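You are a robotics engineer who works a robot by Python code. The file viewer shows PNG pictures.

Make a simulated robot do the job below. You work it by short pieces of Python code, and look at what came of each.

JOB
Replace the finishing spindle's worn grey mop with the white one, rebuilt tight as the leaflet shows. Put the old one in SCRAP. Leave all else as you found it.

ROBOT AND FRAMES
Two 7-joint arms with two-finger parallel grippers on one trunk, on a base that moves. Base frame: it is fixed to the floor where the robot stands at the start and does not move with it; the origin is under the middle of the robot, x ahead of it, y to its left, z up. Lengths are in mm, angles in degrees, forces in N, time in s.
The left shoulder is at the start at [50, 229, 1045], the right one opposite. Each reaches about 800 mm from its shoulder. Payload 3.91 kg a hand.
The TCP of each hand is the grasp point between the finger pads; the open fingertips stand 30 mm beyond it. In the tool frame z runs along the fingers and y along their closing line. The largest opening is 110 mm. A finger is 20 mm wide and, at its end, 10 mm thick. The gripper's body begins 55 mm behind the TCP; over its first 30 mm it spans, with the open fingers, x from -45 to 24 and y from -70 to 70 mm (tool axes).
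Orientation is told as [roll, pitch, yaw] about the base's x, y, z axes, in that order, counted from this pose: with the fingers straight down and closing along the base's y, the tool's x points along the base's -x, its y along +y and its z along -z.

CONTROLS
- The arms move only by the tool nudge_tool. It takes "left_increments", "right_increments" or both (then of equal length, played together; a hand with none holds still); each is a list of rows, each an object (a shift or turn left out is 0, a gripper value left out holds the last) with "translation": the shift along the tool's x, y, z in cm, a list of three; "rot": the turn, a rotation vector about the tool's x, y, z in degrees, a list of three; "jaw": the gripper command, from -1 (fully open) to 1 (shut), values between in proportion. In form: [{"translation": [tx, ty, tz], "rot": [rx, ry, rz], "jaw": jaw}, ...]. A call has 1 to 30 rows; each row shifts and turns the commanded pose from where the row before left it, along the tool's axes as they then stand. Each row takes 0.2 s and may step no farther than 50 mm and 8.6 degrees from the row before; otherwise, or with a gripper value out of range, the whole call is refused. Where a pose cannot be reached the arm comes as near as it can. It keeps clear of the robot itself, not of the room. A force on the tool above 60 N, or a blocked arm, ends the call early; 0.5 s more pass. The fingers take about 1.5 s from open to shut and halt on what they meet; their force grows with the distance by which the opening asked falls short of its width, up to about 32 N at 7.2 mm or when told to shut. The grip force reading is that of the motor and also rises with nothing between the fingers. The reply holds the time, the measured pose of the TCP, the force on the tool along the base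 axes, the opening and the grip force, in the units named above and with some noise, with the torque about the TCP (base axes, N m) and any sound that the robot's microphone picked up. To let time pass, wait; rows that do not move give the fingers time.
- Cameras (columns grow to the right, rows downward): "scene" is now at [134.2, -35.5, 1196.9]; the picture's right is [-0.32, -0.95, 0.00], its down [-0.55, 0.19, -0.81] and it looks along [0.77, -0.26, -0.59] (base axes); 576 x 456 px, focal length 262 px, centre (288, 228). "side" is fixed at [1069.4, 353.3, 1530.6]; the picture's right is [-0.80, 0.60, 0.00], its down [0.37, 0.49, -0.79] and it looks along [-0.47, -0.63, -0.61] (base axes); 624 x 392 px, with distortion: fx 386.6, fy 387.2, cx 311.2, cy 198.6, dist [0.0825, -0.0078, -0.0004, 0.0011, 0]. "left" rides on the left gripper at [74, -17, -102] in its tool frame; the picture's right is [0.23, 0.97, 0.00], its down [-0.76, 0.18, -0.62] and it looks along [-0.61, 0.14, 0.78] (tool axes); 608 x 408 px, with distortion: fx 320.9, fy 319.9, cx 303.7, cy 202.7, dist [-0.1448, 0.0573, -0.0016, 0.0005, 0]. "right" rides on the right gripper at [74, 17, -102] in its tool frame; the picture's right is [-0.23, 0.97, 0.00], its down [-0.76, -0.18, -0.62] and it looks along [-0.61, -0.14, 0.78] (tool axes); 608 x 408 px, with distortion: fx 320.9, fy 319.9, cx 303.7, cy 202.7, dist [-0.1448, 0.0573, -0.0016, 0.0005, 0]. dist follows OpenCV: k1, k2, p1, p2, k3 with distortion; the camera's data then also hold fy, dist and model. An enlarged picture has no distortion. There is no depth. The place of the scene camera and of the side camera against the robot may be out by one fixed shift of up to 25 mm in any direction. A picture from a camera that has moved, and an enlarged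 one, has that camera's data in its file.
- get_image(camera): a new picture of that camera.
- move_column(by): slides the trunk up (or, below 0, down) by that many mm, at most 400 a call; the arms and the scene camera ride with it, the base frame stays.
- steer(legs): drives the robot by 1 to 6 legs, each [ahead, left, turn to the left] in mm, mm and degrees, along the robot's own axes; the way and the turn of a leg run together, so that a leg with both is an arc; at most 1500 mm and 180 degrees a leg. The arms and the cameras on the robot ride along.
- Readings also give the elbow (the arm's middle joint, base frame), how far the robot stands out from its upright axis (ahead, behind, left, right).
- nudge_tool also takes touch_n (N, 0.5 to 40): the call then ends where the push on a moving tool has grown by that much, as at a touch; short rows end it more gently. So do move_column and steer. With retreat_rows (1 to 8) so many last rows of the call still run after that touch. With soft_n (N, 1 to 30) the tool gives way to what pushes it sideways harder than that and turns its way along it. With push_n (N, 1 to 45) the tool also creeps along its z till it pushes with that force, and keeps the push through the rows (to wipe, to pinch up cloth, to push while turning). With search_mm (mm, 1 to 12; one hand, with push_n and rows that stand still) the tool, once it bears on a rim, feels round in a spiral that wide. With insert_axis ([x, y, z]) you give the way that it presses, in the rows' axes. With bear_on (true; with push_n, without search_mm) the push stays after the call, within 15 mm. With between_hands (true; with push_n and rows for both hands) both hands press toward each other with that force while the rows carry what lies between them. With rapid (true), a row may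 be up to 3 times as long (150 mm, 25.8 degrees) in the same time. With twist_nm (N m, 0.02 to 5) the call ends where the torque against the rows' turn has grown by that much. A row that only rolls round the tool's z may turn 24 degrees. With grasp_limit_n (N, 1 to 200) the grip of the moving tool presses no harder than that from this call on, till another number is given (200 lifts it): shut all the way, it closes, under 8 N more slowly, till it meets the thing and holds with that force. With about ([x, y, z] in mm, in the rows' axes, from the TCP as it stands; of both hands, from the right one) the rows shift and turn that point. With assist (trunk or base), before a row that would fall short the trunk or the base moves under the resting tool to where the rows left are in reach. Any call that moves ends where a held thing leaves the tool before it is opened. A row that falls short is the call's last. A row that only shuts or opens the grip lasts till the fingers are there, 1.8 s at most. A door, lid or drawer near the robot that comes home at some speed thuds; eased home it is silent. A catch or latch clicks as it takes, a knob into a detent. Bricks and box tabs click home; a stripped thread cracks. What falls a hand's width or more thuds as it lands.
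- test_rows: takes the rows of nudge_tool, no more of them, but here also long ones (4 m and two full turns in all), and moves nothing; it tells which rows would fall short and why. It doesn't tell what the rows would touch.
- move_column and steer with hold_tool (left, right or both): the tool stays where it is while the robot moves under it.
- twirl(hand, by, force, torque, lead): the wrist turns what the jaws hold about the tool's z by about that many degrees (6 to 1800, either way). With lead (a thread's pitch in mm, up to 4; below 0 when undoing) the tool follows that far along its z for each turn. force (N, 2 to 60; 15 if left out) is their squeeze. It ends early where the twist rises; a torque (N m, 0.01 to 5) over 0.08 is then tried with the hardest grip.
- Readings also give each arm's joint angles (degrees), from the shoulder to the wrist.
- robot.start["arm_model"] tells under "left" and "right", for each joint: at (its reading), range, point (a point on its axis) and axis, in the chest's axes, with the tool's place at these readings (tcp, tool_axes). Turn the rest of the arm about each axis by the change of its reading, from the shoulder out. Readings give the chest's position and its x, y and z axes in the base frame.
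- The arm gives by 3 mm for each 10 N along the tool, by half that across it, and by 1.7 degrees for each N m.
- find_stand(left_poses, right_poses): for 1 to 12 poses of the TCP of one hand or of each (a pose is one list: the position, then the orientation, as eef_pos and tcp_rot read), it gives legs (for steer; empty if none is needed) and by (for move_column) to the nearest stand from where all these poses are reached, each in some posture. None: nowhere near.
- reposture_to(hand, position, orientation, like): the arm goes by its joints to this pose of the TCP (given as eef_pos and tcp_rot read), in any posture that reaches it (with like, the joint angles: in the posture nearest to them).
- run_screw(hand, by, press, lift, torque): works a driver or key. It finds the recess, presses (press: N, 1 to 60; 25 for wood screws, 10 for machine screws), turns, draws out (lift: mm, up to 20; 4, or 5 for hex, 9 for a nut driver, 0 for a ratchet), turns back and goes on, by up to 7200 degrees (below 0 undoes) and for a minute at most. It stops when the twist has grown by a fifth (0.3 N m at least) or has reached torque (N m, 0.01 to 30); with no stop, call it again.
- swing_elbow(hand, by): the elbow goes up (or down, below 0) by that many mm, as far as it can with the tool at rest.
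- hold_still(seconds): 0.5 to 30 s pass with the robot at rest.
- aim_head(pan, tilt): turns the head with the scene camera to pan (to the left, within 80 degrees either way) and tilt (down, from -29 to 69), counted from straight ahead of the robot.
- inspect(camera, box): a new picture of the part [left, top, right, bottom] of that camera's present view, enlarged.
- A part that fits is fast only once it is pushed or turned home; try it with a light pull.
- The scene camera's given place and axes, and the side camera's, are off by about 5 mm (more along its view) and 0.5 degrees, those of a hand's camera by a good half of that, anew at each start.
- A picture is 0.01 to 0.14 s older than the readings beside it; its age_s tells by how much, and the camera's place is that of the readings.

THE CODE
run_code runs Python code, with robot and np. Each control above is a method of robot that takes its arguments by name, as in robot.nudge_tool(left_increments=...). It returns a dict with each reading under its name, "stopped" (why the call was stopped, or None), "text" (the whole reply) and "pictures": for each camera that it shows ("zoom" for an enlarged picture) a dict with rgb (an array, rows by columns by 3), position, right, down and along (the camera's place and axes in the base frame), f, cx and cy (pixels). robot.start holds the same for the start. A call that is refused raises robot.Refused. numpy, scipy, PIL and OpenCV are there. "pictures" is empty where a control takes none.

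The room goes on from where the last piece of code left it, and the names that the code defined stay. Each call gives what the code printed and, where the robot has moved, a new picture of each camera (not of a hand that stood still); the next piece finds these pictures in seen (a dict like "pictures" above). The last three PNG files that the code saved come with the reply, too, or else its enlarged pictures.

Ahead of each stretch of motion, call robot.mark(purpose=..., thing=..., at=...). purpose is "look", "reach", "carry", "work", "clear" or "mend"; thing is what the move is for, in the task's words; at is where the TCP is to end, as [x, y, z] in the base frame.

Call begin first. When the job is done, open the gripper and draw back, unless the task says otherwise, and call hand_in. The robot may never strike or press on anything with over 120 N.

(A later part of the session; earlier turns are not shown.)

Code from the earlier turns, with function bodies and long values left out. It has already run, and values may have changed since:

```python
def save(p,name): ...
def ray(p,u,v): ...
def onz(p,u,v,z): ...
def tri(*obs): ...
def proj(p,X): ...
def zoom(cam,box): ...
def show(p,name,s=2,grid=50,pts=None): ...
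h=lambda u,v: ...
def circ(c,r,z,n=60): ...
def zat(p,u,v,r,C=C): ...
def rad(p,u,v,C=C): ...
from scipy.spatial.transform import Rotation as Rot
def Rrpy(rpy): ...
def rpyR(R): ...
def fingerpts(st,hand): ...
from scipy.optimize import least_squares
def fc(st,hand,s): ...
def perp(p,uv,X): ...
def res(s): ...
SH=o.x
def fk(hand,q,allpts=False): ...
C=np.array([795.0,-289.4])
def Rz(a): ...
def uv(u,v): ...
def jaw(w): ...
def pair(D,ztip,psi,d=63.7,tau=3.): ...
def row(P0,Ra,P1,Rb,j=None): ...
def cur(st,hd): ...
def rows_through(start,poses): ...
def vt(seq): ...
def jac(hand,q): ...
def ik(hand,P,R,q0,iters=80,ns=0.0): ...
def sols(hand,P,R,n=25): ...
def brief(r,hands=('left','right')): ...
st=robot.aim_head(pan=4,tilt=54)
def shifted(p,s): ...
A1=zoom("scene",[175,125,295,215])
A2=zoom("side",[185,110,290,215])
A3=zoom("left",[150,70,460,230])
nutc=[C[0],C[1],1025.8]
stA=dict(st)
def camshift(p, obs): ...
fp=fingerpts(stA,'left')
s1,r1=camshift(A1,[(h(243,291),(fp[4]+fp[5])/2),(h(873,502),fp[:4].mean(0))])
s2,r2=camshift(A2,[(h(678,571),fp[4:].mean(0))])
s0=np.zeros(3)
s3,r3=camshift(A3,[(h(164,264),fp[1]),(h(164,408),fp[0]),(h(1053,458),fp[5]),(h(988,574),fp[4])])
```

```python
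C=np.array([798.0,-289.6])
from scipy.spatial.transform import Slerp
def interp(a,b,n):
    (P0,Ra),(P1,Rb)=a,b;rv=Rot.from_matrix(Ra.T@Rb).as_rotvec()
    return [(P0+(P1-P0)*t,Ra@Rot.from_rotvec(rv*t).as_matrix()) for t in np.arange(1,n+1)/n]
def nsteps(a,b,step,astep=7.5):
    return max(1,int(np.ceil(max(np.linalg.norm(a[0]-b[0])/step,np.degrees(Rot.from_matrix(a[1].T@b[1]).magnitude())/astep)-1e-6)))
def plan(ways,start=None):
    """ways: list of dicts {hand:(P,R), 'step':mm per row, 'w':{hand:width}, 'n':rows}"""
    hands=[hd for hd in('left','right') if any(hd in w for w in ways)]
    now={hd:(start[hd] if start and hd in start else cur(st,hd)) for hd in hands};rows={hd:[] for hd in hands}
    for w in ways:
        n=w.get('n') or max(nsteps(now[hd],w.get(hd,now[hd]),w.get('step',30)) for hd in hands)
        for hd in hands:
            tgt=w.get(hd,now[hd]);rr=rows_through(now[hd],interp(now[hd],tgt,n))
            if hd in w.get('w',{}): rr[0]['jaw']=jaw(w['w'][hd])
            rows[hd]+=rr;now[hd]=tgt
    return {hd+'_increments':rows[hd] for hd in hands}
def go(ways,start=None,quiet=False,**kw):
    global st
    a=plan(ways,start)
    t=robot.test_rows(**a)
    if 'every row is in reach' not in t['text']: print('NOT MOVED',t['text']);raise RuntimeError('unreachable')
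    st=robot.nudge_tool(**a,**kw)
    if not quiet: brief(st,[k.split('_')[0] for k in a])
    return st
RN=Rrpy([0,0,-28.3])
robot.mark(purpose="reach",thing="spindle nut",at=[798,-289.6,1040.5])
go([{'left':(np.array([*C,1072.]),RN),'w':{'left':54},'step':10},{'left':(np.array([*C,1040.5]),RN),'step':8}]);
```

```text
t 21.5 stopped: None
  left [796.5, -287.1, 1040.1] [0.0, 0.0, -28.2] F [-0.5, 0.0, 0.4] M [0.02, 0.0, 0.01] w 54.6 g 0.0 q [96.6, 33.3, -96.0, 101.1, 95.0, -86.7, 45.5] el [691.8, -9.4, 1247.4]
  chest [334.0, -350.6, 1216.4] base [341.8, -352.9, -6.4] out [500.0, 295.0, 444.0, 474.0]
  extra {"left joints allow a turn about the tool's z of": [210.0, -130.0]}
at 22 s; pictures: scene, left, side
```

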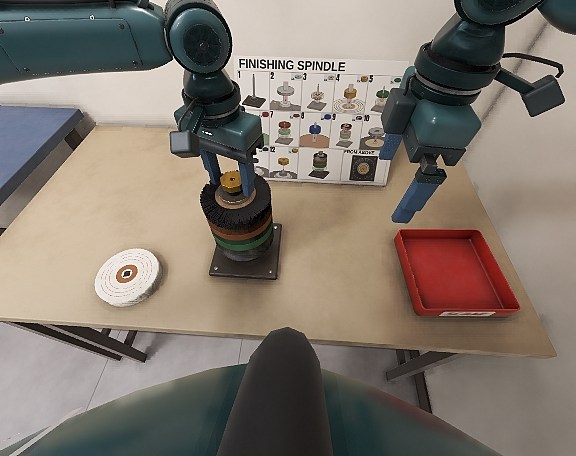

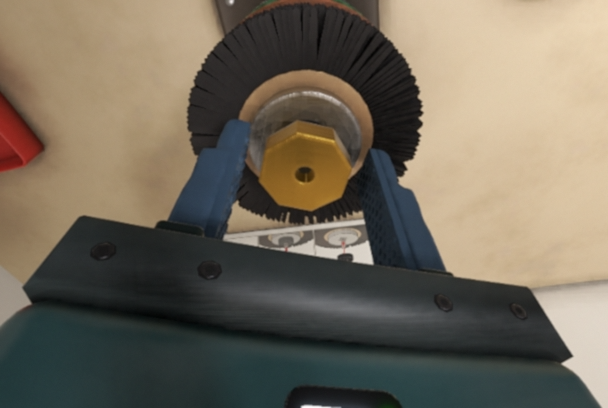

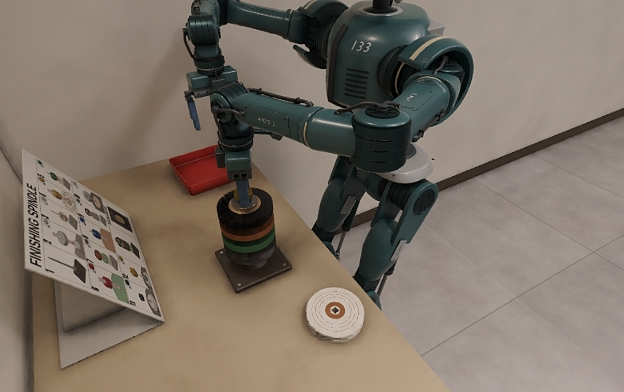

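```python
B1=zoom("left",[200,120,400,255]);show(B1,'a.png',pts=proj(shifted(B1,s3),np.vstack([fingerpts(st,'left'),[*C,1025.8]])))
B2=zoom("scene",[200,150,270,205]);show(B2,'b.png',grid=0)
B3=zoom("side",[215,170,275,215]);show(B3,'c.png',grid=0)
```

```text
at 22 s; pictures: a.png, b.png, c.png
```

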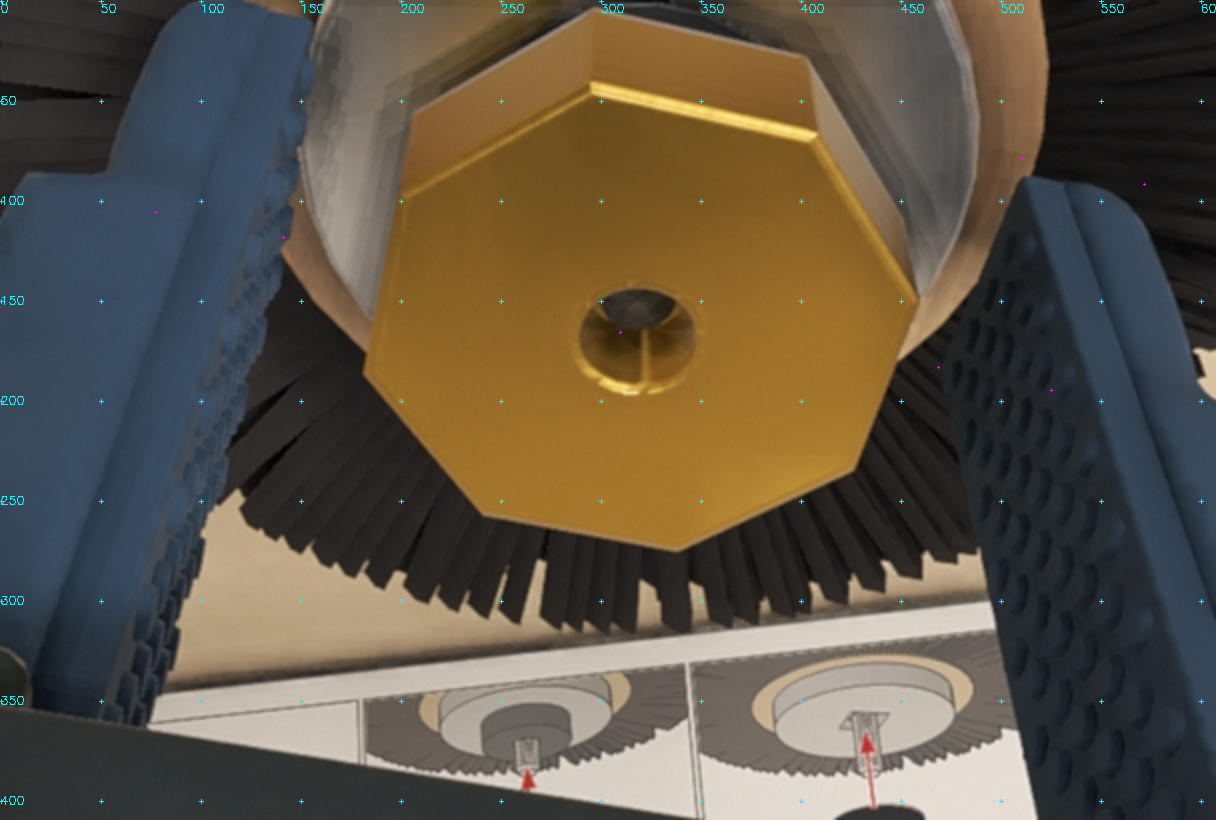

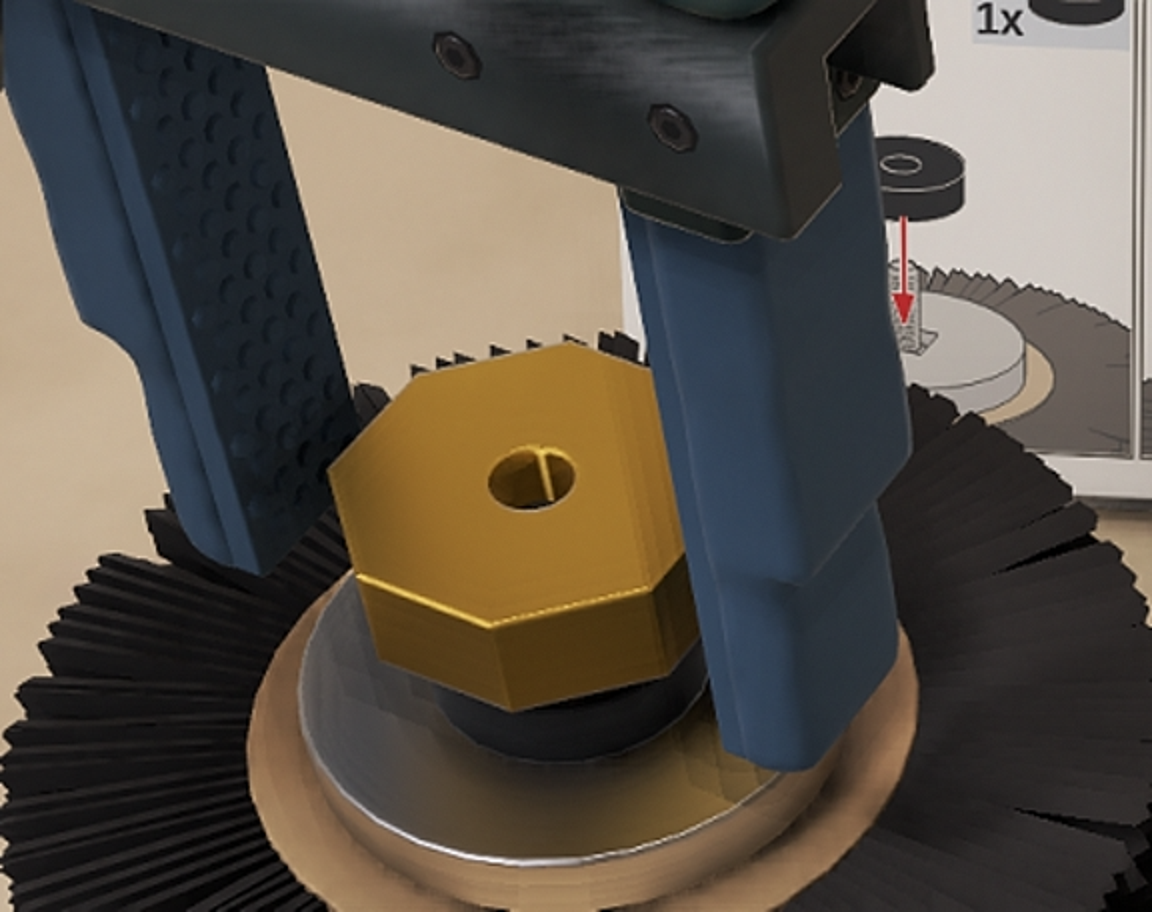

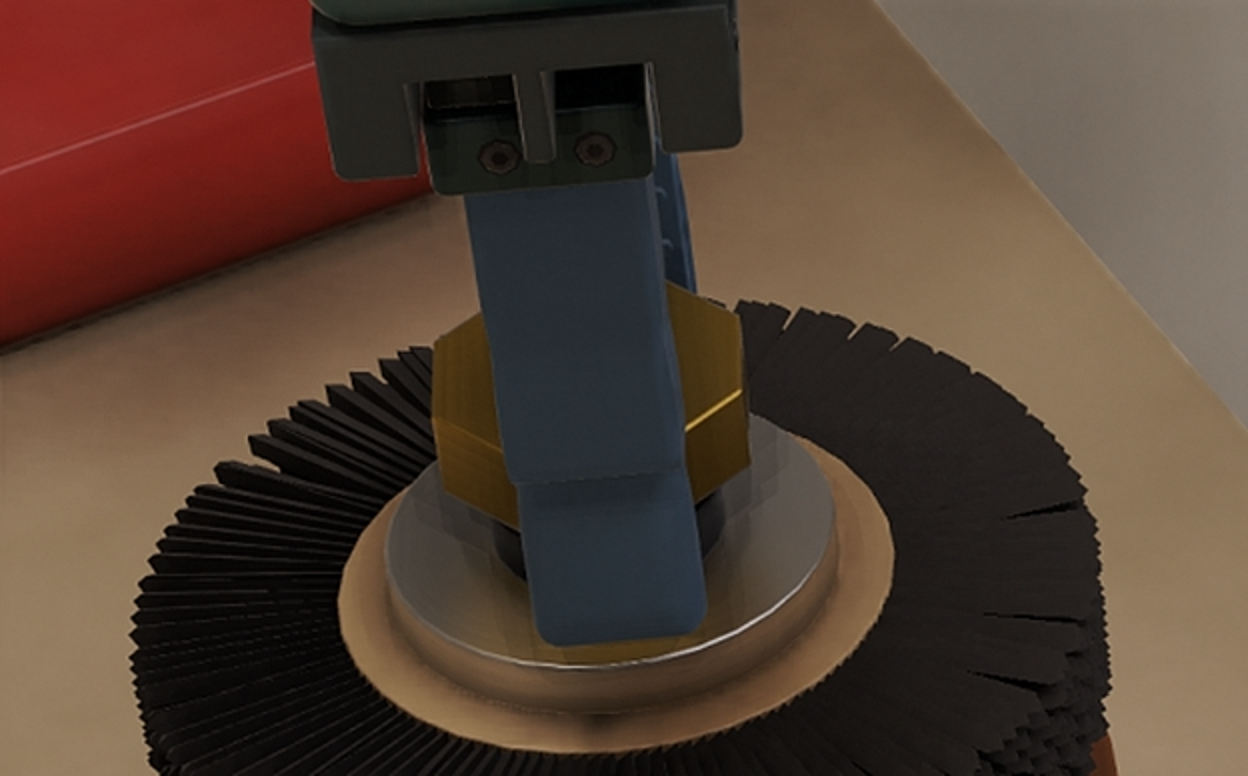

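```python
CAMT={'left':dict(position=np.array([74,-17,-102.]),right=np.array([0.23,0.97,0]),down=np.array([-0.76,0.18,-0.62]),along=np.array([-0.61,0.14,0.78]))}
def intool(p,s,hd):
    P,R=cur(s,hd);return {k:(R.T@(np.array(p[k])-(P if k=='position' else 0))).round(4) for k in('position','right','down','along')}
print(stA['left_eef_pos'],intool(A3,stA,'left'));print(st['left_eef_pos'],intool(B1,st,'left'))
for i in range(4):
    r=robot.get_image(camera='left');p=r['pictures']['left'];print(p['position'],p['along'],[k for k in r if k not in('pictures',)])
print(intool(robot.start['pictures']['left'],robot.start,'left'))
print(intool(robot.start['pictures']['right'],robot.start,'right'))
```

```text
[784.6, -295.7, 1100.3] {'position': array([  75.8177,  -17.8118, -102.3678]), 'right': array([2.281e-01, 9.737e-01, 5.000e-04]), 'down': array([-0.7604,  0.1785, -0.6245]), 'along': array([-0.6081,  0.1421,  0.781 ])}
[796.5, -287.1, 1040.1] {'position': array([  74.5793,  -17.2954, -102.3   ]), 'right': array([2.279e-01, 9.737e-01, 8.000e-04]), 'down': array([-0.7614,  0.1787, -0.6232]), 'along': array([-0.6069,  0.1414,  0.7821])}
[ 722.6 -267.1 1142.4] [ 0.6017 -0.1622 -0.7821] ['stopped', 'text', 'taken']
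[ 722.6 -267.1 1142.4] [ 0.6017 -0.1622 -0.7821] ['stopped', 'text', 'taken']
[ 722.6 -267.1 1142.4] [ 0.6017 -0.1622 -0.7821] ['stopped', 'text', 'taken']
[ 722.6 -267.1 1142.4] [ 0.6017 -0.1622 -0.7821] ['stopped', 'text', 'taken']
{'position': array([  72.2704,  -17.0262, -102.5   ]), 'right': array([0.2287, 0.9735, 0.0015]), 'down': array([-0.7624,  0.1799, -0.6216]), 'along': array([-0.6054,  0.1411,  0.7833])}
{'position': array([  74.1224,   19.2777, -101.796 ]), 'right': array([-2.281e-01,  9.736e-01,  3.000e-04]), 'down': array([-0.7606, -0.178 , -0.6244]), 'along': array([-0.6079, -0.1427,  0.781 ])}
at 22 s; pictures: none, as the robot has not moved
```

```python
def orth(r,d,a):
    U,_,Vt=np.linalg.svd(np.stack([r,d,a],1));return U@Vt
HC={'left':(np.array([74,-17,-102.]),orth([0.2282,0.9736,0.0005],[-0.7612,0.1789,-0.6234],[-0.6070,0.1416,0.7819])),
    'right':(np.array([74,17,-102.]),orth([-0.2282,0.9736,-0.0005],[-0.7612,-0.1789,-0.6234],[-0.6070,-0.1416,0.7819]))}
HCX={'left':np.zeros(6),'right':np.zeros(6)}
def tcam(p,hd,x=None,pose=None):
    x=HCX[hd] if x is None else x
    P,R=HC[hd];P=P+x[:3];R=Rot.from_rotvec(x[3:],degrees=True).as_matrix()@R
    if pose is not None: P=pose[0]+pose[1]@P;R=pose[1]@R
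    q=dict(p);q.update(position=P,right=R[:,0],down=R[:,1],along=R[:,2]);return q
obsL=[(A3,h(164,264),(1,-1,109.6)),(A3,h(164,408),(-1,-1,109.6)),(A3,h(1053,458),(1,1,109.6)),(A3,h(988,574),(-1,1,109.6)),(B1,h(312,20),(1,-1,54.6)),(B1,h(1027,177),(1,1,54.6)),(B1,h(943,345),(-1,1,54.6))]
def resL(x):
    return np.concatenate([perp(tcam(p,'left',x[:6]),uv_,np.array([sx*(10+x[6]),sy*(w/2+x[7]),30]))/0.3 for p,uv_,(sx,sy,w) in obsL]+[x[:3]/3,x[3:6]/0.3,x[6:]/1.0])
o=least_squares(resL,np.zeros(8));print(o.x.round(2));print((o.fun[:21]*0.3).reshape(-1,3).round(2));HCX['left']=o.x[:6]
Vn=[(592,90),(814,137),(918,298),(856,469),(677,551),(484,514),(364,373),(403,196)]
for z in (12,14,16):
    V=np.array([onz(tcam(B1,'left'),*h(u,v),z) for u,v in Vn]);c=V.mean(0);print(c.round(2),np.linalg.norm(V-c,axis=1).mean().round(2),((np.degrees(np.arctan2((V-c)[:,1],(V-c)[:,0])))%45-22.5).mean().round(2))
```

```text
[-1.   -1.39  0.23  0.   -0.11 -0.03 -0.84  0.39]
[[-0.02  0.   -0.01]
 [ 0.47 -0.15  0.25]
 [ 0.18 -0.19  0.19]
 [ 0.72  0.16  0.37]
 [-0.13  0.16 -0.05]
 [-0.   -0.42  0.15]
 [-1.23  0.43 -0.9 ]]
[-0.94 -0.68 12.  ] 20.0 0.21
[-2.24 -0.36 14.  ] 20.36 0.21
[-3.54 -0.05 16.  ] 20.71 0.21
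at 22 s; pictures: none, as the robot has not moved
```

```python
P,R=cur(st,'left');w=54.6/2
T=lambda x,y,z:P+R@np.array([x,y,z])
s0=SH.copy()
sa,ra=camshift(B3,[(h(624,640),T(0,w+9.5,29.5))]);print(sa.round(1))
sb,rb=camshift(B2,[(h(262,576),T(9.2,w+.4,30)),(h(724,752),T(9.2,-w-.4,30))]);print(sb.round(1),rb)
X,e=tri((shifted(B3,sa),*h(589,369)),(shifted(B2,sb),*h(532,478)),(tcam(B1,'left',pose=(P,R)),*h(637,340)));print(X,e,(R.T@(X-P)).round(1))
X,e=tri((shifted(B3,sa),*h(589,369)),(shifted(B2,sb),*h(532,478)));print(X,e,(R.T@(X-P)).round(1))
```

```text
[ 11.5 -13.2  -1.4]
[19.5 -9.8 -8.3] [[-0.2 -0.2 -0.2]
 [ 0.2  0.2  0.2]]
[ 798.8 -288.6 1025.2] [0.4, 0.3, 0.1] [-2.7 -0.2 14.9]
[ 798.8 -288.6 1025.2] [0.4, 0.4] [-2.7 -0.2 14.9]
at 22 s; pictures: none, as the robot has not moved
```

```python
C=np.array([798.8,-288.7])
robot.mark(purpose="work",thing="spindle nut",at=[798.8,-288.7,1040])
st=robot.nudge_tool(left_increments=[{'translation':[-0.27,-0.02,0],'jaw':jaw(42)},{'jaw':1},{},{}]);brief(st,['left'])
st=robot.nudge_tool(left_increments=[{'rot':[0,0,-3]}]*10,twist_nm=1.5);brief(st,['left'])
B4=zoom("scene",[190,160,290,240]);show(B4,'a.png',grid=0)
```

```text
t 22.6 stopped: None
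  left [797.3, -288.8, 1039.6] [0.0, 0.1, -28.2] F [-1.9, 2.2, 0.9] M [0.02, 0.05, 0.01] w 38.5 g 32.1 q [96.5, 32.9, -95.9, 100.4, 95.0, -86.8, 45.2] el [693.0, -8.9, 1245.0]
  chest [333.7, -350.4, 1216.4] base [341.8, -352.9, -6.4] out [502.0, 295.0, 442.0, 474.0]
  extra {'left_mean force': [-2.32, 0.8, 0.17], 'right_mean force': [0.09, -0.46, -0.19], "left joints allow a turn about the tool's z of": [210.0, -130.0]}
t 25.0 stopped: None
  left [797.3, -288.9, 1039.7] [0.0, 0.1, 1.6] F [-3.2, 3.5, 0.1] M [-0.14, -0.09, -0.08] w 38.5 g 32.0 q [97.3, 32.8, -96.8, 100.3, 95.7, -86.2, 74.9] el [690.9, -8.0, 1247.4]
  chest [333.6, -350.2, 1215.9] base [341.8, -352.9, -6.5] out [501.0, 295.0, 442.0, 474.0]
  extra {"left joints allow a turn about the tool's z of": [240.0, -100.0]}
at 25 s; pictures: scene, left, side, a.png
```

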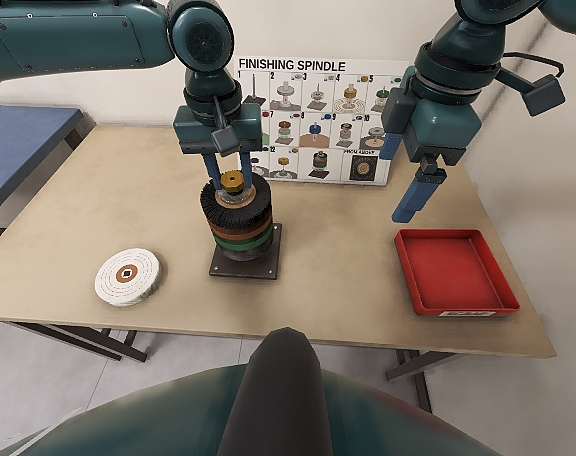

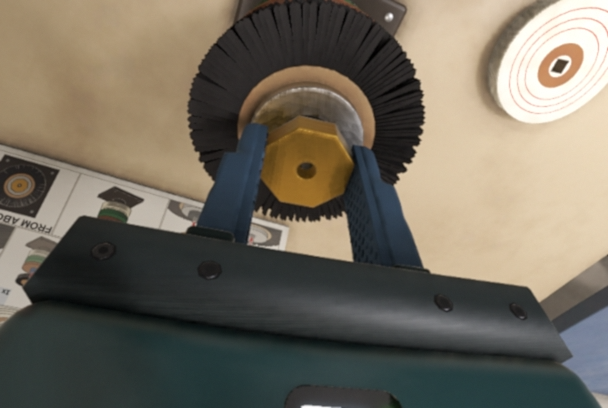

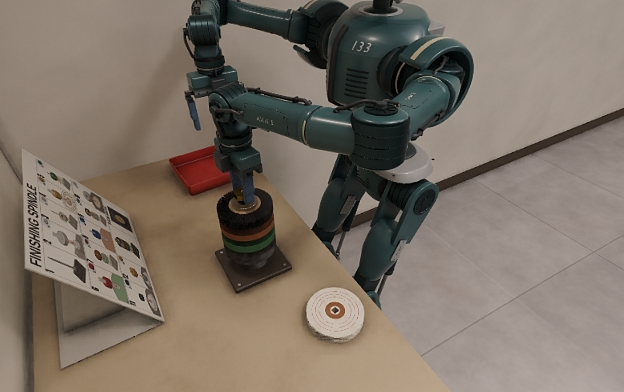

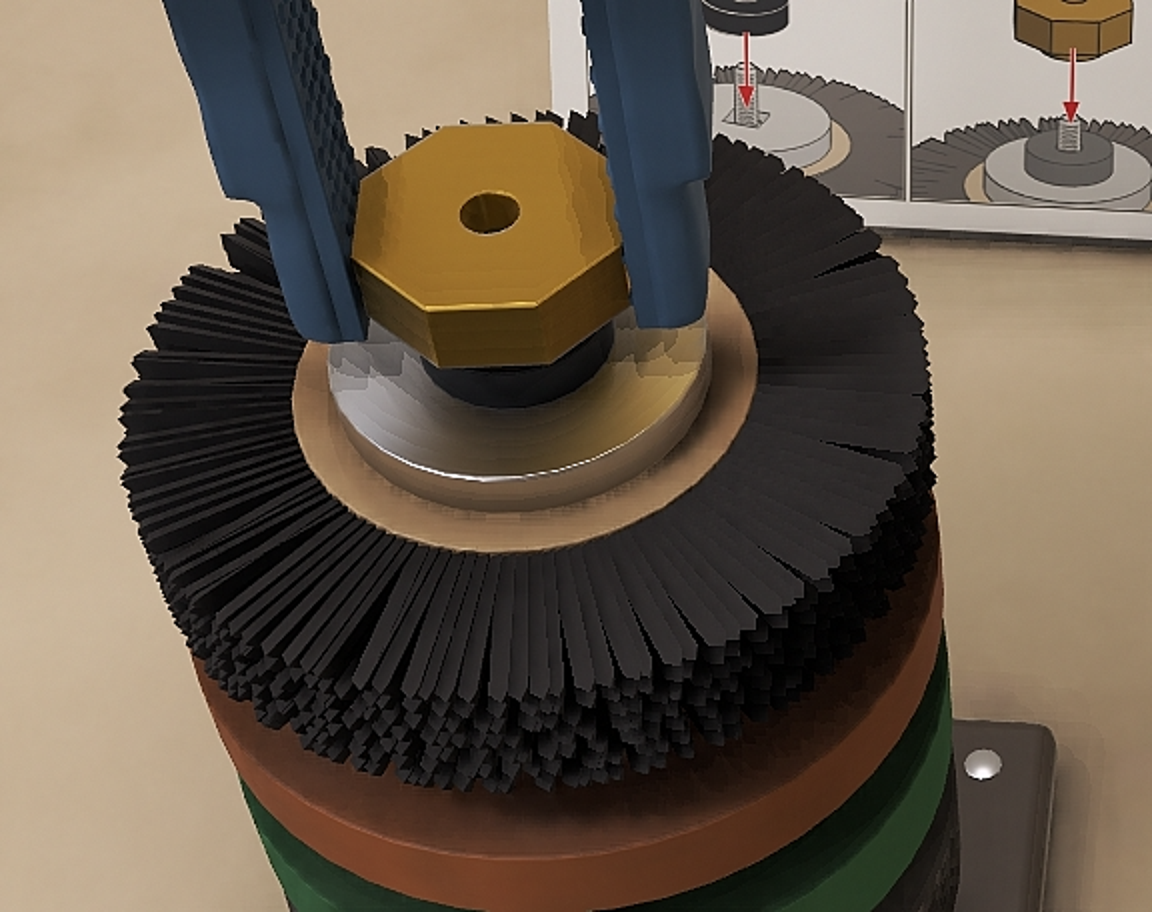

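```python
st=robot.twirl(hand="left",by=-720,force=20,lead=-1.5);brief(st,['left'])
B5=zoom("left",[200,110,400,245]);show(B5,'a.png')
B6=zoom("scene",[200,150,270,205]);show(B6,'b.png',grid=0)
B7=zoom("side",[215,170,275,215]);show(B7,'c.png',grid=0)
```

```text
t 82.0 stopped: None
  left [798.6, -290.0, 1042.5] [0.6, -0.2, 1.7] F [-0.2, 0.0, -0.5] M [-0.01, 0.0, 0.03] w 58.7 g 0.0 q [75.3, 29.9, -67.8, 100.4, 79.3, -107.0, 74.4] el [697.0, -20.9, 1151.8]
  chest [334.0, -351.4, 1213.6] base [341.8, -352.9, -6.4] out [501.0, 295.0, 435.0, 474.0]
  extra {'left_mean force': [-0.03, -0.02, 0.08], 'right_mean force': [0.12, 0.18, -0.03], 'fingers rolled': -720.0, 'strokes': 5}
at 82 s; pictures: scene, left, side, a.png, b.png, c.png
```

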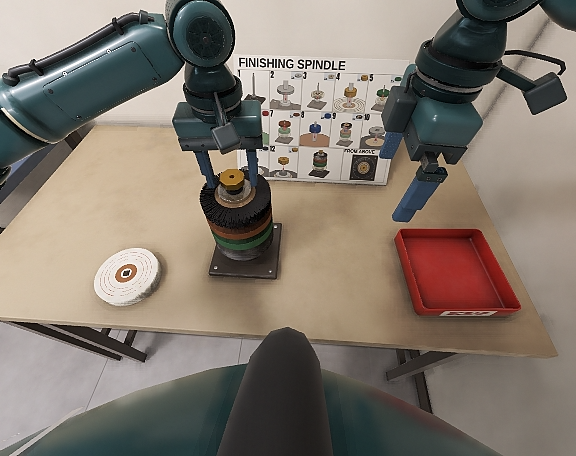

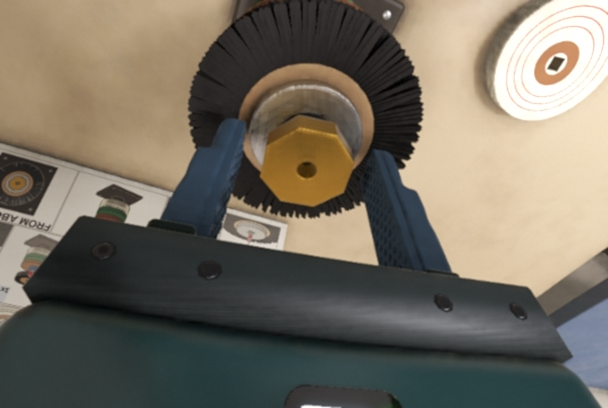

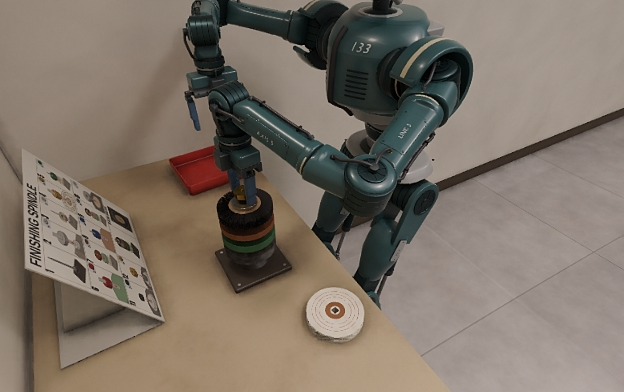

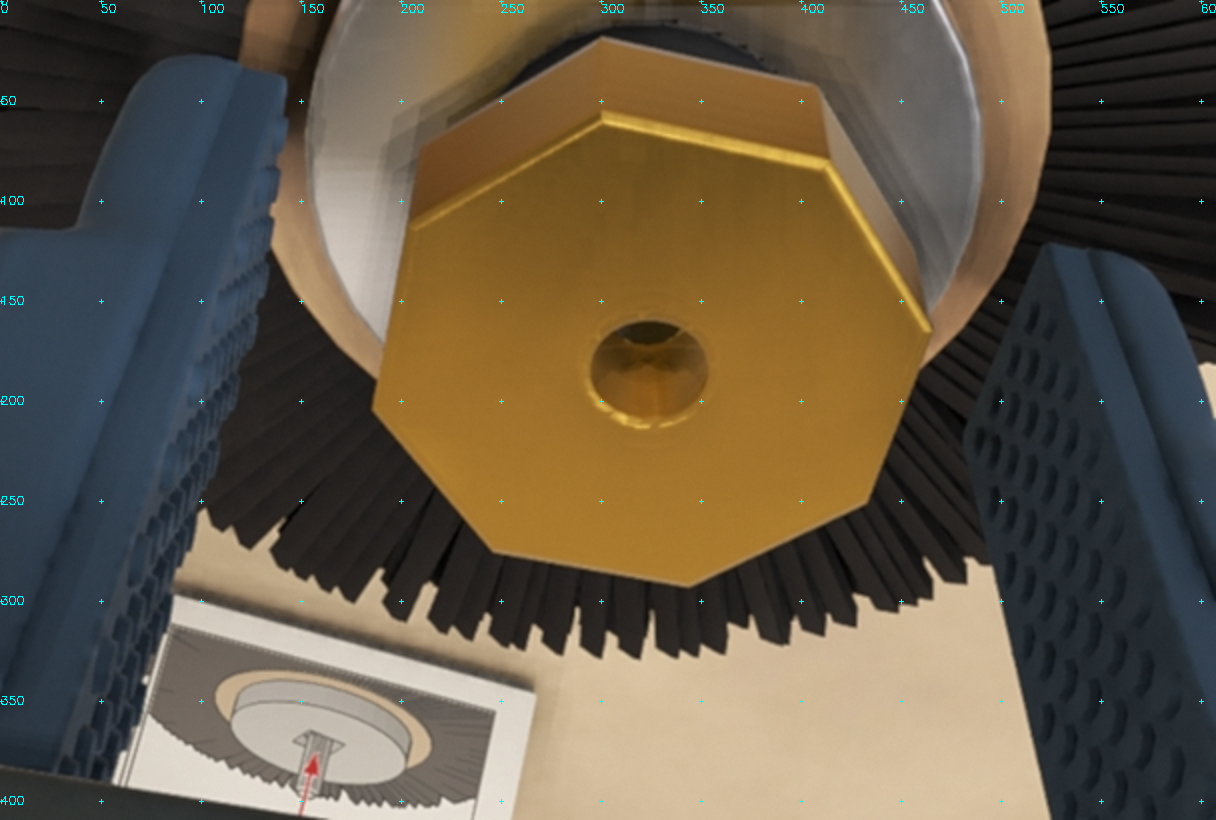

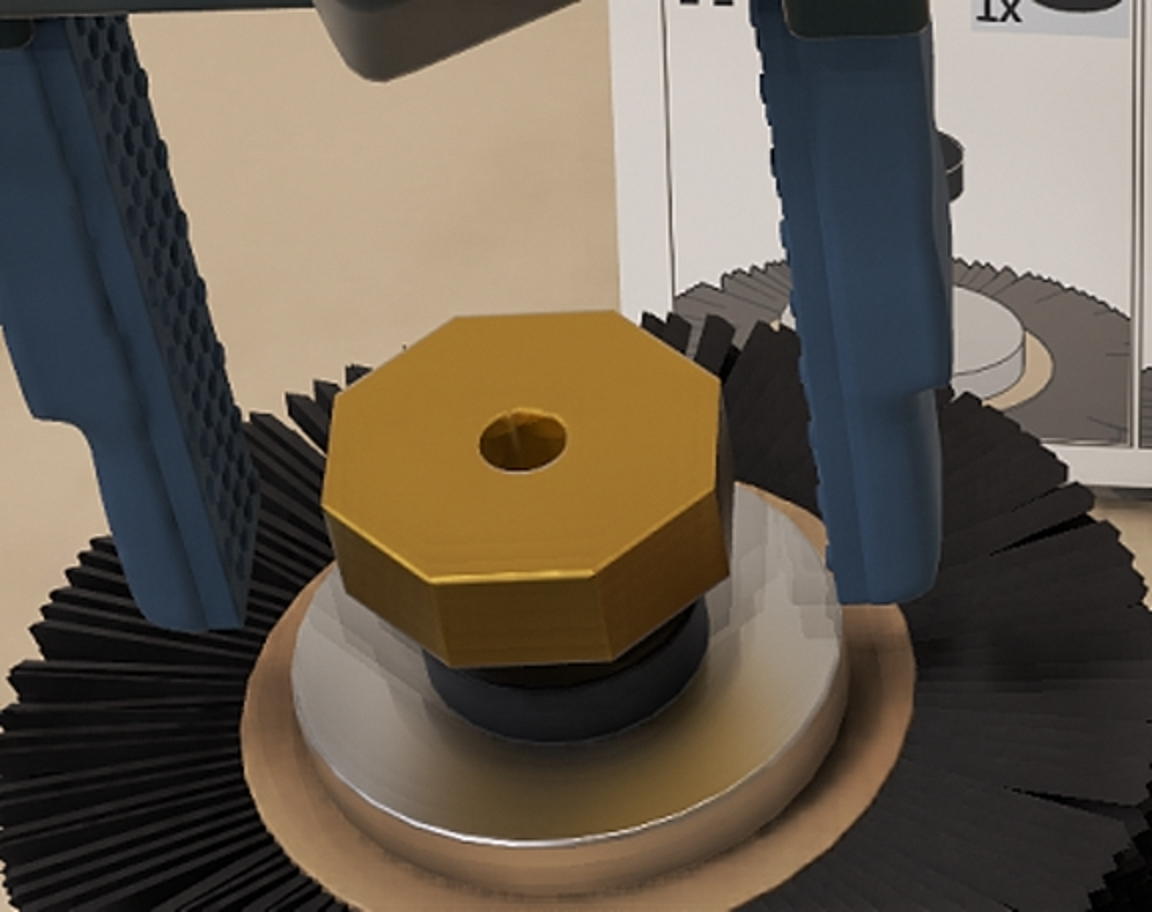

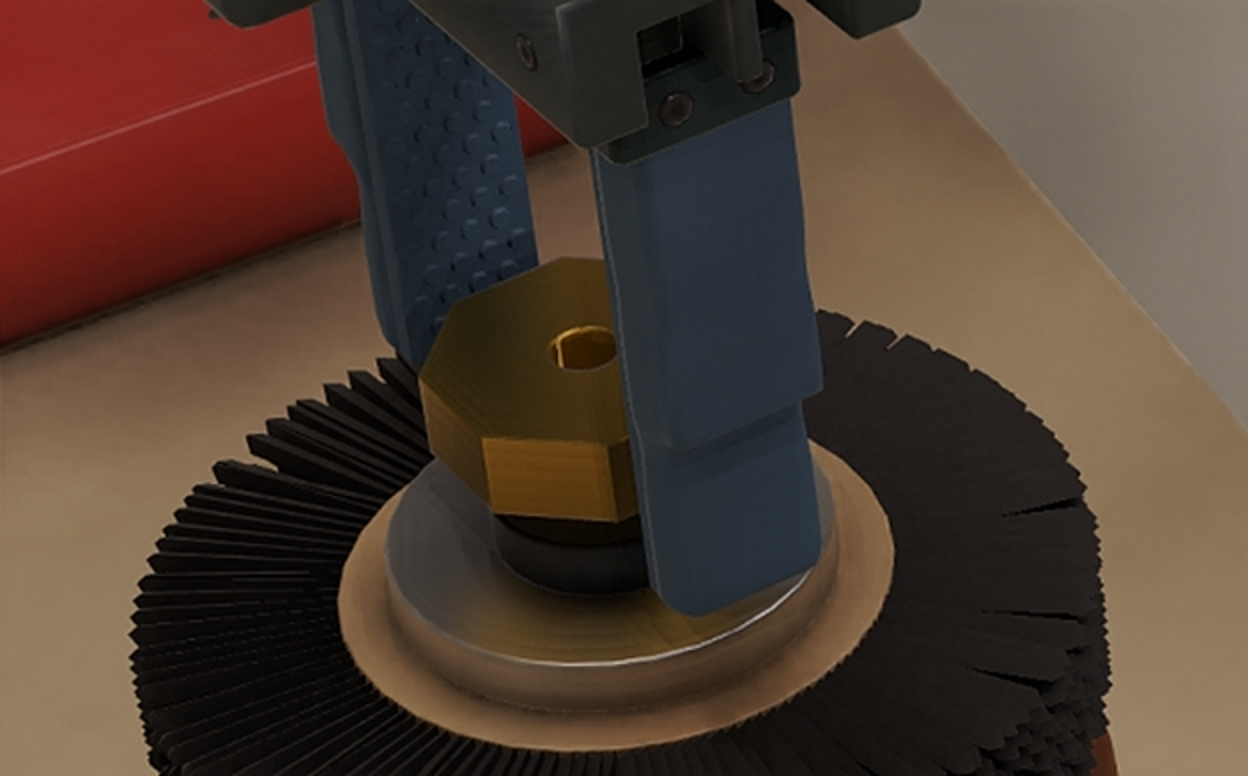

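```python
st=robot.twirl(hand="left",by=-1800,force=20,lead=-1.5);brief(st,['left'])
B7=zoom("side",[215,165,275,210]);show(B7,'c.png',grid=0)
```

```text
t 170.7 stopped: None
  left [797.4, -288.3, 1045.7] [0.1, 1.4, -129.8] F [-0.1, -0.8, -0.2] M [-0.02, -0.01, 0.01] w 59.5 g 0.1 q [80.8, 31.7, -75.5, 101.1, 82.9, -101.6, -56.0] el [695.1, -12.7, 1180.0]
  chest [334.2, -350.4, 1219.4] base [341.8, -352.9, -6.4] out [513.0, 295.0, 440.0, 475.0]
  extra {'left_mean force': [-0.13, -0.22, -0.21], 'right_mean force': [0.05, -0.03, -0.22], 'fingers rolled': -859.0, 'strokes': 7}
at 171 s; pictures: scene, left, side, c.png
```

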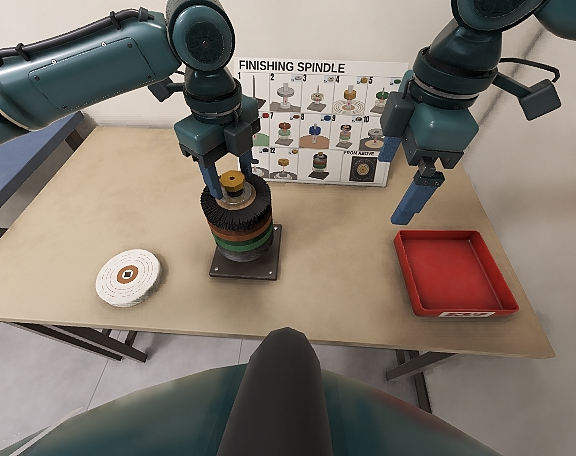

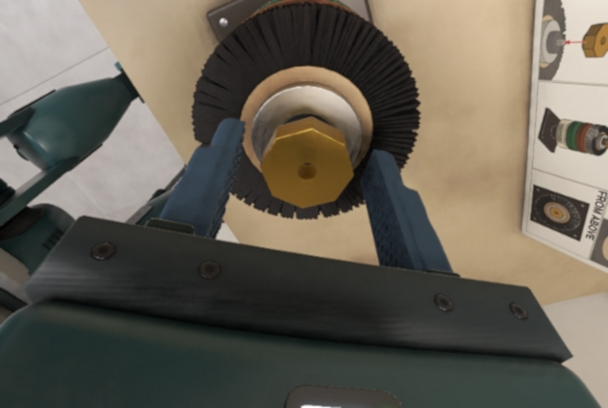

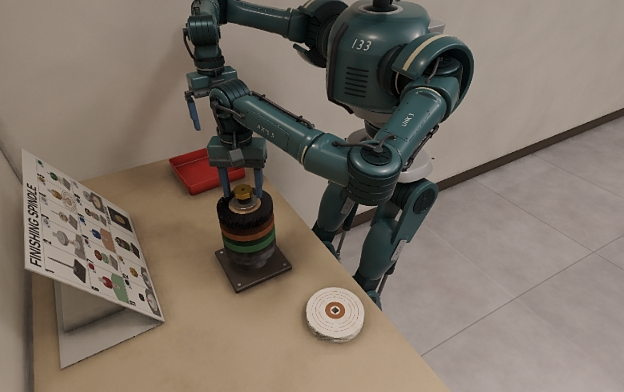

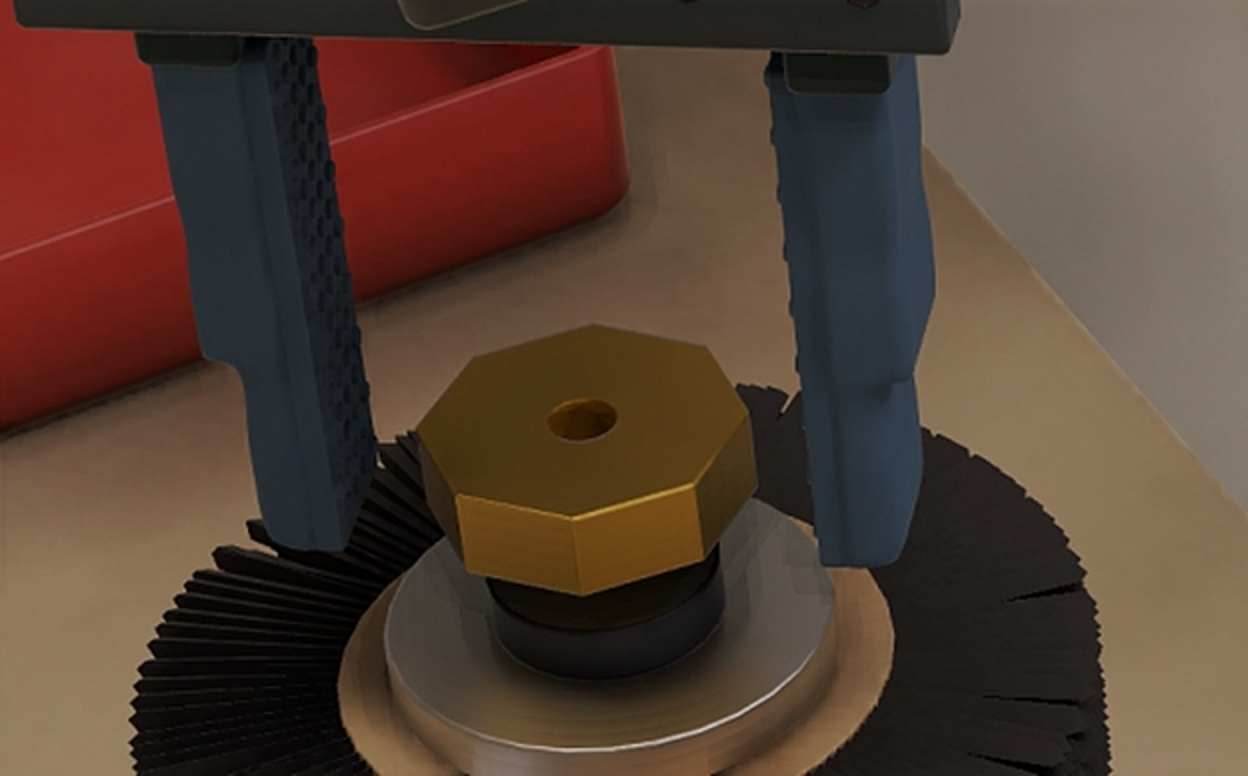

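```python
print(st['text'])
B5=zoom("left",[200,110,400,245]);show(B5,'a.png')
```

```text
time_s: 170.7
left_eef_pos: [797.4, -288.3, 1045.7]
left_tcp_rot: [0.1, 1.4, -129.8]
left_wrist_force: [-0.1, -0.8, -0.2]
left_mean force: [-0.13, -0.22, -0.21]
left_moment: [-0.02, -0.01, 0.01]
left_gripper_width: 59.5
left_grip_force: 0.1
left_joint angles: [80.8, 31.7, -75.5, 101.1, 82.9, -101.6, -56.0]
left_elbow: [695.1, -12.7, 1180.0]
right_eef_pos: [728.0, -526.2, 1099.3]
right_tcp_rot: [-0.1, -2.9, 83.7]
right_wrist_force: [0.5, 0.1, -1.0]
right_mean force: [0.05, -0.03, -0.22]
right_moment: [0.01, -0.04, 0.03]
right_gripper_width: 110.3
right_grip_force: 0.1
right_joint angles: [102.8, 40.6, -92.2, 111.3, 102.1, -89.5, -19.4]
right_elbow: [580.5, -797.2, 1274.4]
trunk travel left (down, up): [-439.0, 64.0]
robot x, y, heading: [341.8, -352.9, -6.4]
stands out: [513.0, 295.0, 440.0, 475.0]
chest position: [334.2, -350.4, 1219.4]
chest axes: [[0.9939, -0.1106, 0.0], [0.1106, 0.9939, 0.0], [0.0, 0.0, 1.0]]
head pan, tilt: [4.0, 53.9]
fingers rolled: -859.0
strokes: 7
at 171 s; pictures: a.png
```

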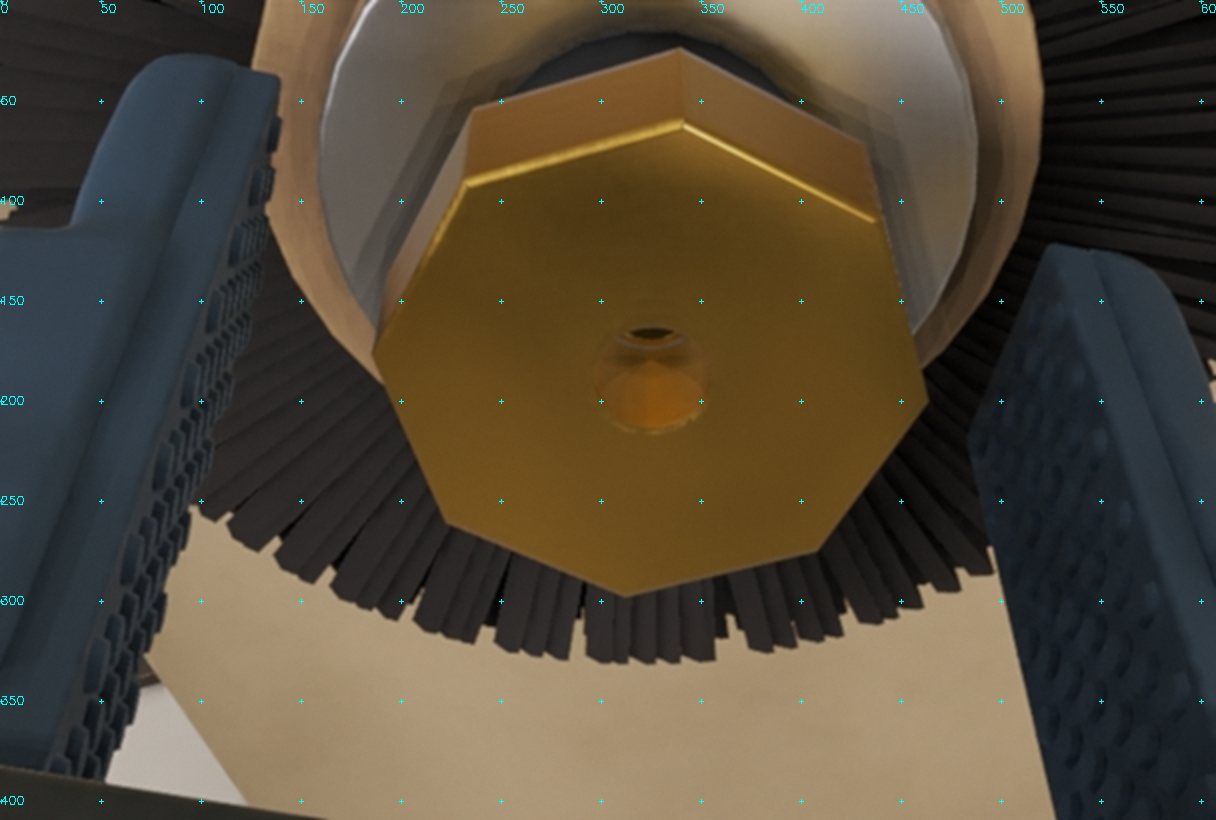

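```python
def nutfit(p,Vn,rtrue=20.55):
    best=None
    for z in np.arange(5,80,0.25):
        V=np.array([onz(tcam(p,'left'),*h(u,v),z) for u,v in Vn]);c=V.mean(0);r=np.linalg.norm(V-c,axis=1).mean()
        a=np.degrees(np.angle(np.exp(8j*np.arctan2((V-c)[:,1],(V-c)[:,0])).mean()*-1))/8
        if best is None or abs(r-rtrue)<best[0]:best=(abs(r-rtrue),c.round(2),round(a,1))
    return best[1:]
c,a=nutfit(B5,[(683,125),(877,220),(928,401),(817,551),(626,597),(446,522),(373,353),(467,185)]);print(c,a)
P,R=cur(st,'left');N=P+R@c;yaw_n=-129.8-a;print(N,yaw_n)
```

```text
[-1.36  0.5  15.75] 14.8
[ 797.18127568 -289.38658008 1029.92237016] -144.60000000000002
at 171 s; pictures: none, as the robot has not moved
```

```python
def roll(deg,per=22.5):
    n=int(np.ceil(abs(deg)/per-1e-9));return [{'rot':[0,0,deg/n]} for _ in range(n)]
def dz(mm): return {'translation':[0,0,mm/10.]}
robot.mark(purpose="work",thing="spindle nut",at=[797.6,-289,1052])
a=plan([{'left':(np.array([N[0],N[1],1046.0]),Rrpy([0,0,yaw_n])),'w':{'left':48},'n':3}])['left_increments']
st=robot.nudge_tool(left_increments=a+[{'jaw':1},{},{}]);brief(st,['left'])
st=robot.nudge_tool(left_increments=[dz(-1.0)]+roll(-225)+[dz(-2),{},{},{}],twist_nm=1.0);brief(st,['left'])
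```

```text
t 172.6 stopped: None
  left [798.5, -289.7, 1046.7] [-0.1, 0.2, -144.4] F [-0.1, -0.4, -0.9] M [0.01, 0.03, -0.03] w 38.2 g 31.8 q [80.7, 31.8, -75.3, 100.5, 83.8, -101.2, -71.0] el [695.1, -12.7, 1180.0]
  chest [334.2, -350.4, 1219.4] base [341.8, -352.9, -6.4] out [519.0, 295.0, 441.0, 475.0]
  extra {'left_mean force': [-0.08, 0.51, 0.21], 'right_mean force': [-0.05, -0.08, 0.0], "left joints allow a turn about the tool's z of": [100.0, -240.0]}
t 177.3 stopped: None
  left [799.6, -289.8, 1049.6] [0.1, -0.2, 80.2] F [-0.4, 2.6, -2.6] M [0.04, 0.0, -0.02] w 38.2 g 32.4 q [81.8, 31.8, -75.8, 100.3, 84.8, -101.1, 153.7] el [694.6, -14.7, 1185.6]
  chest [334.7, -350.8, 1218.3] base [341.8, -352.9, -6.4] out [512.0, 295.0, 441.0, 474.0]
  extra {'left_mean force': [-0.6, 2.33, -2.42], 'right_mean force': [-0.25, -0.4, -0.09], "left joints allow a turn about the tool's z of": [320.0, -20.0]}
at 177 s; pictures: scene, left, side
```

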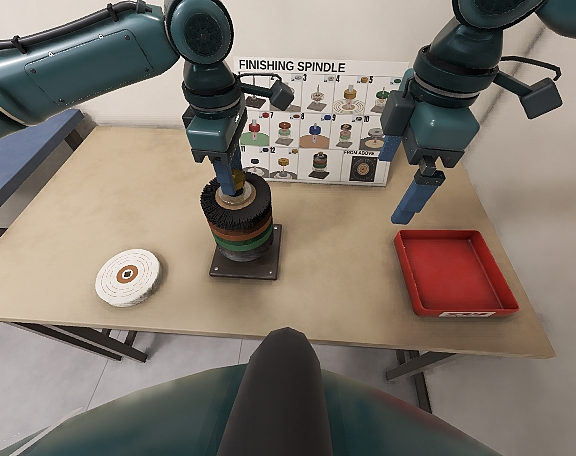

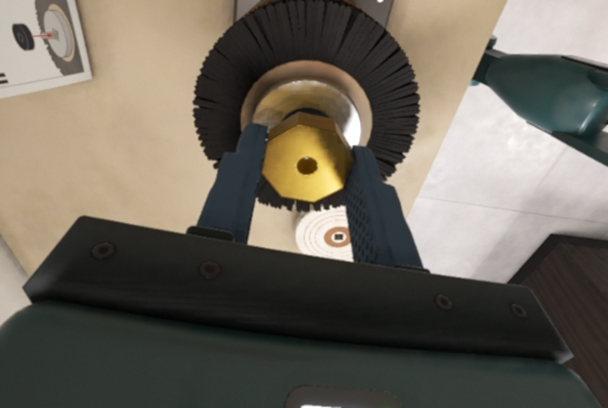

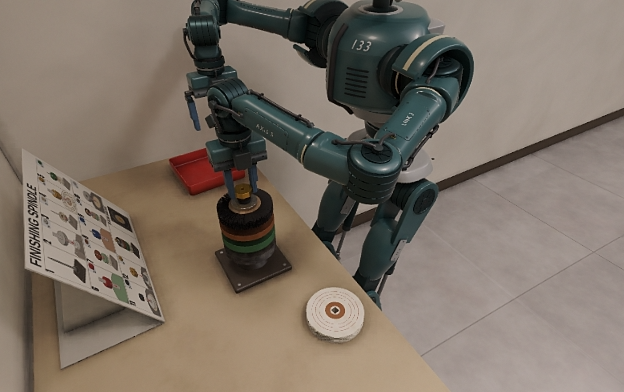

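```python
st=robot.nudge_tool(left_increments=[dz(-2),{},{},{}]);brief(st,['left'])
B7=zoom("side",[215,165,275,210]);show(B7,'c.png',grid=0)
```

```text
t 178.2 stopped: None
  left [798.1, -288.7, 1052.2] [0.1, 0.0, 80.6] F [-1.3, -0.3, -0.9] M [0.02, -0.01, 0.01] w 38.2 g 32.0 q [82.0, 31.8, -75.6, 100.2, 85.1, -101.3, 154.1] el [695.5, -12.0, 1185.0]
  chest [334.8, -351.1, 1218.2] base [341.8, -352.9, -6.4] out [512.0, 295.0, 441.0, 474.0]
  extra {'left_mean force': [0.0, 0.48, -1.66], 'right_mean force': [-0.31, 0.17, -0.01], "left joints allow a turn about the tool's z of": [320.0, -20.0]}
at 178 s; pictures: scene, side, c.png
```

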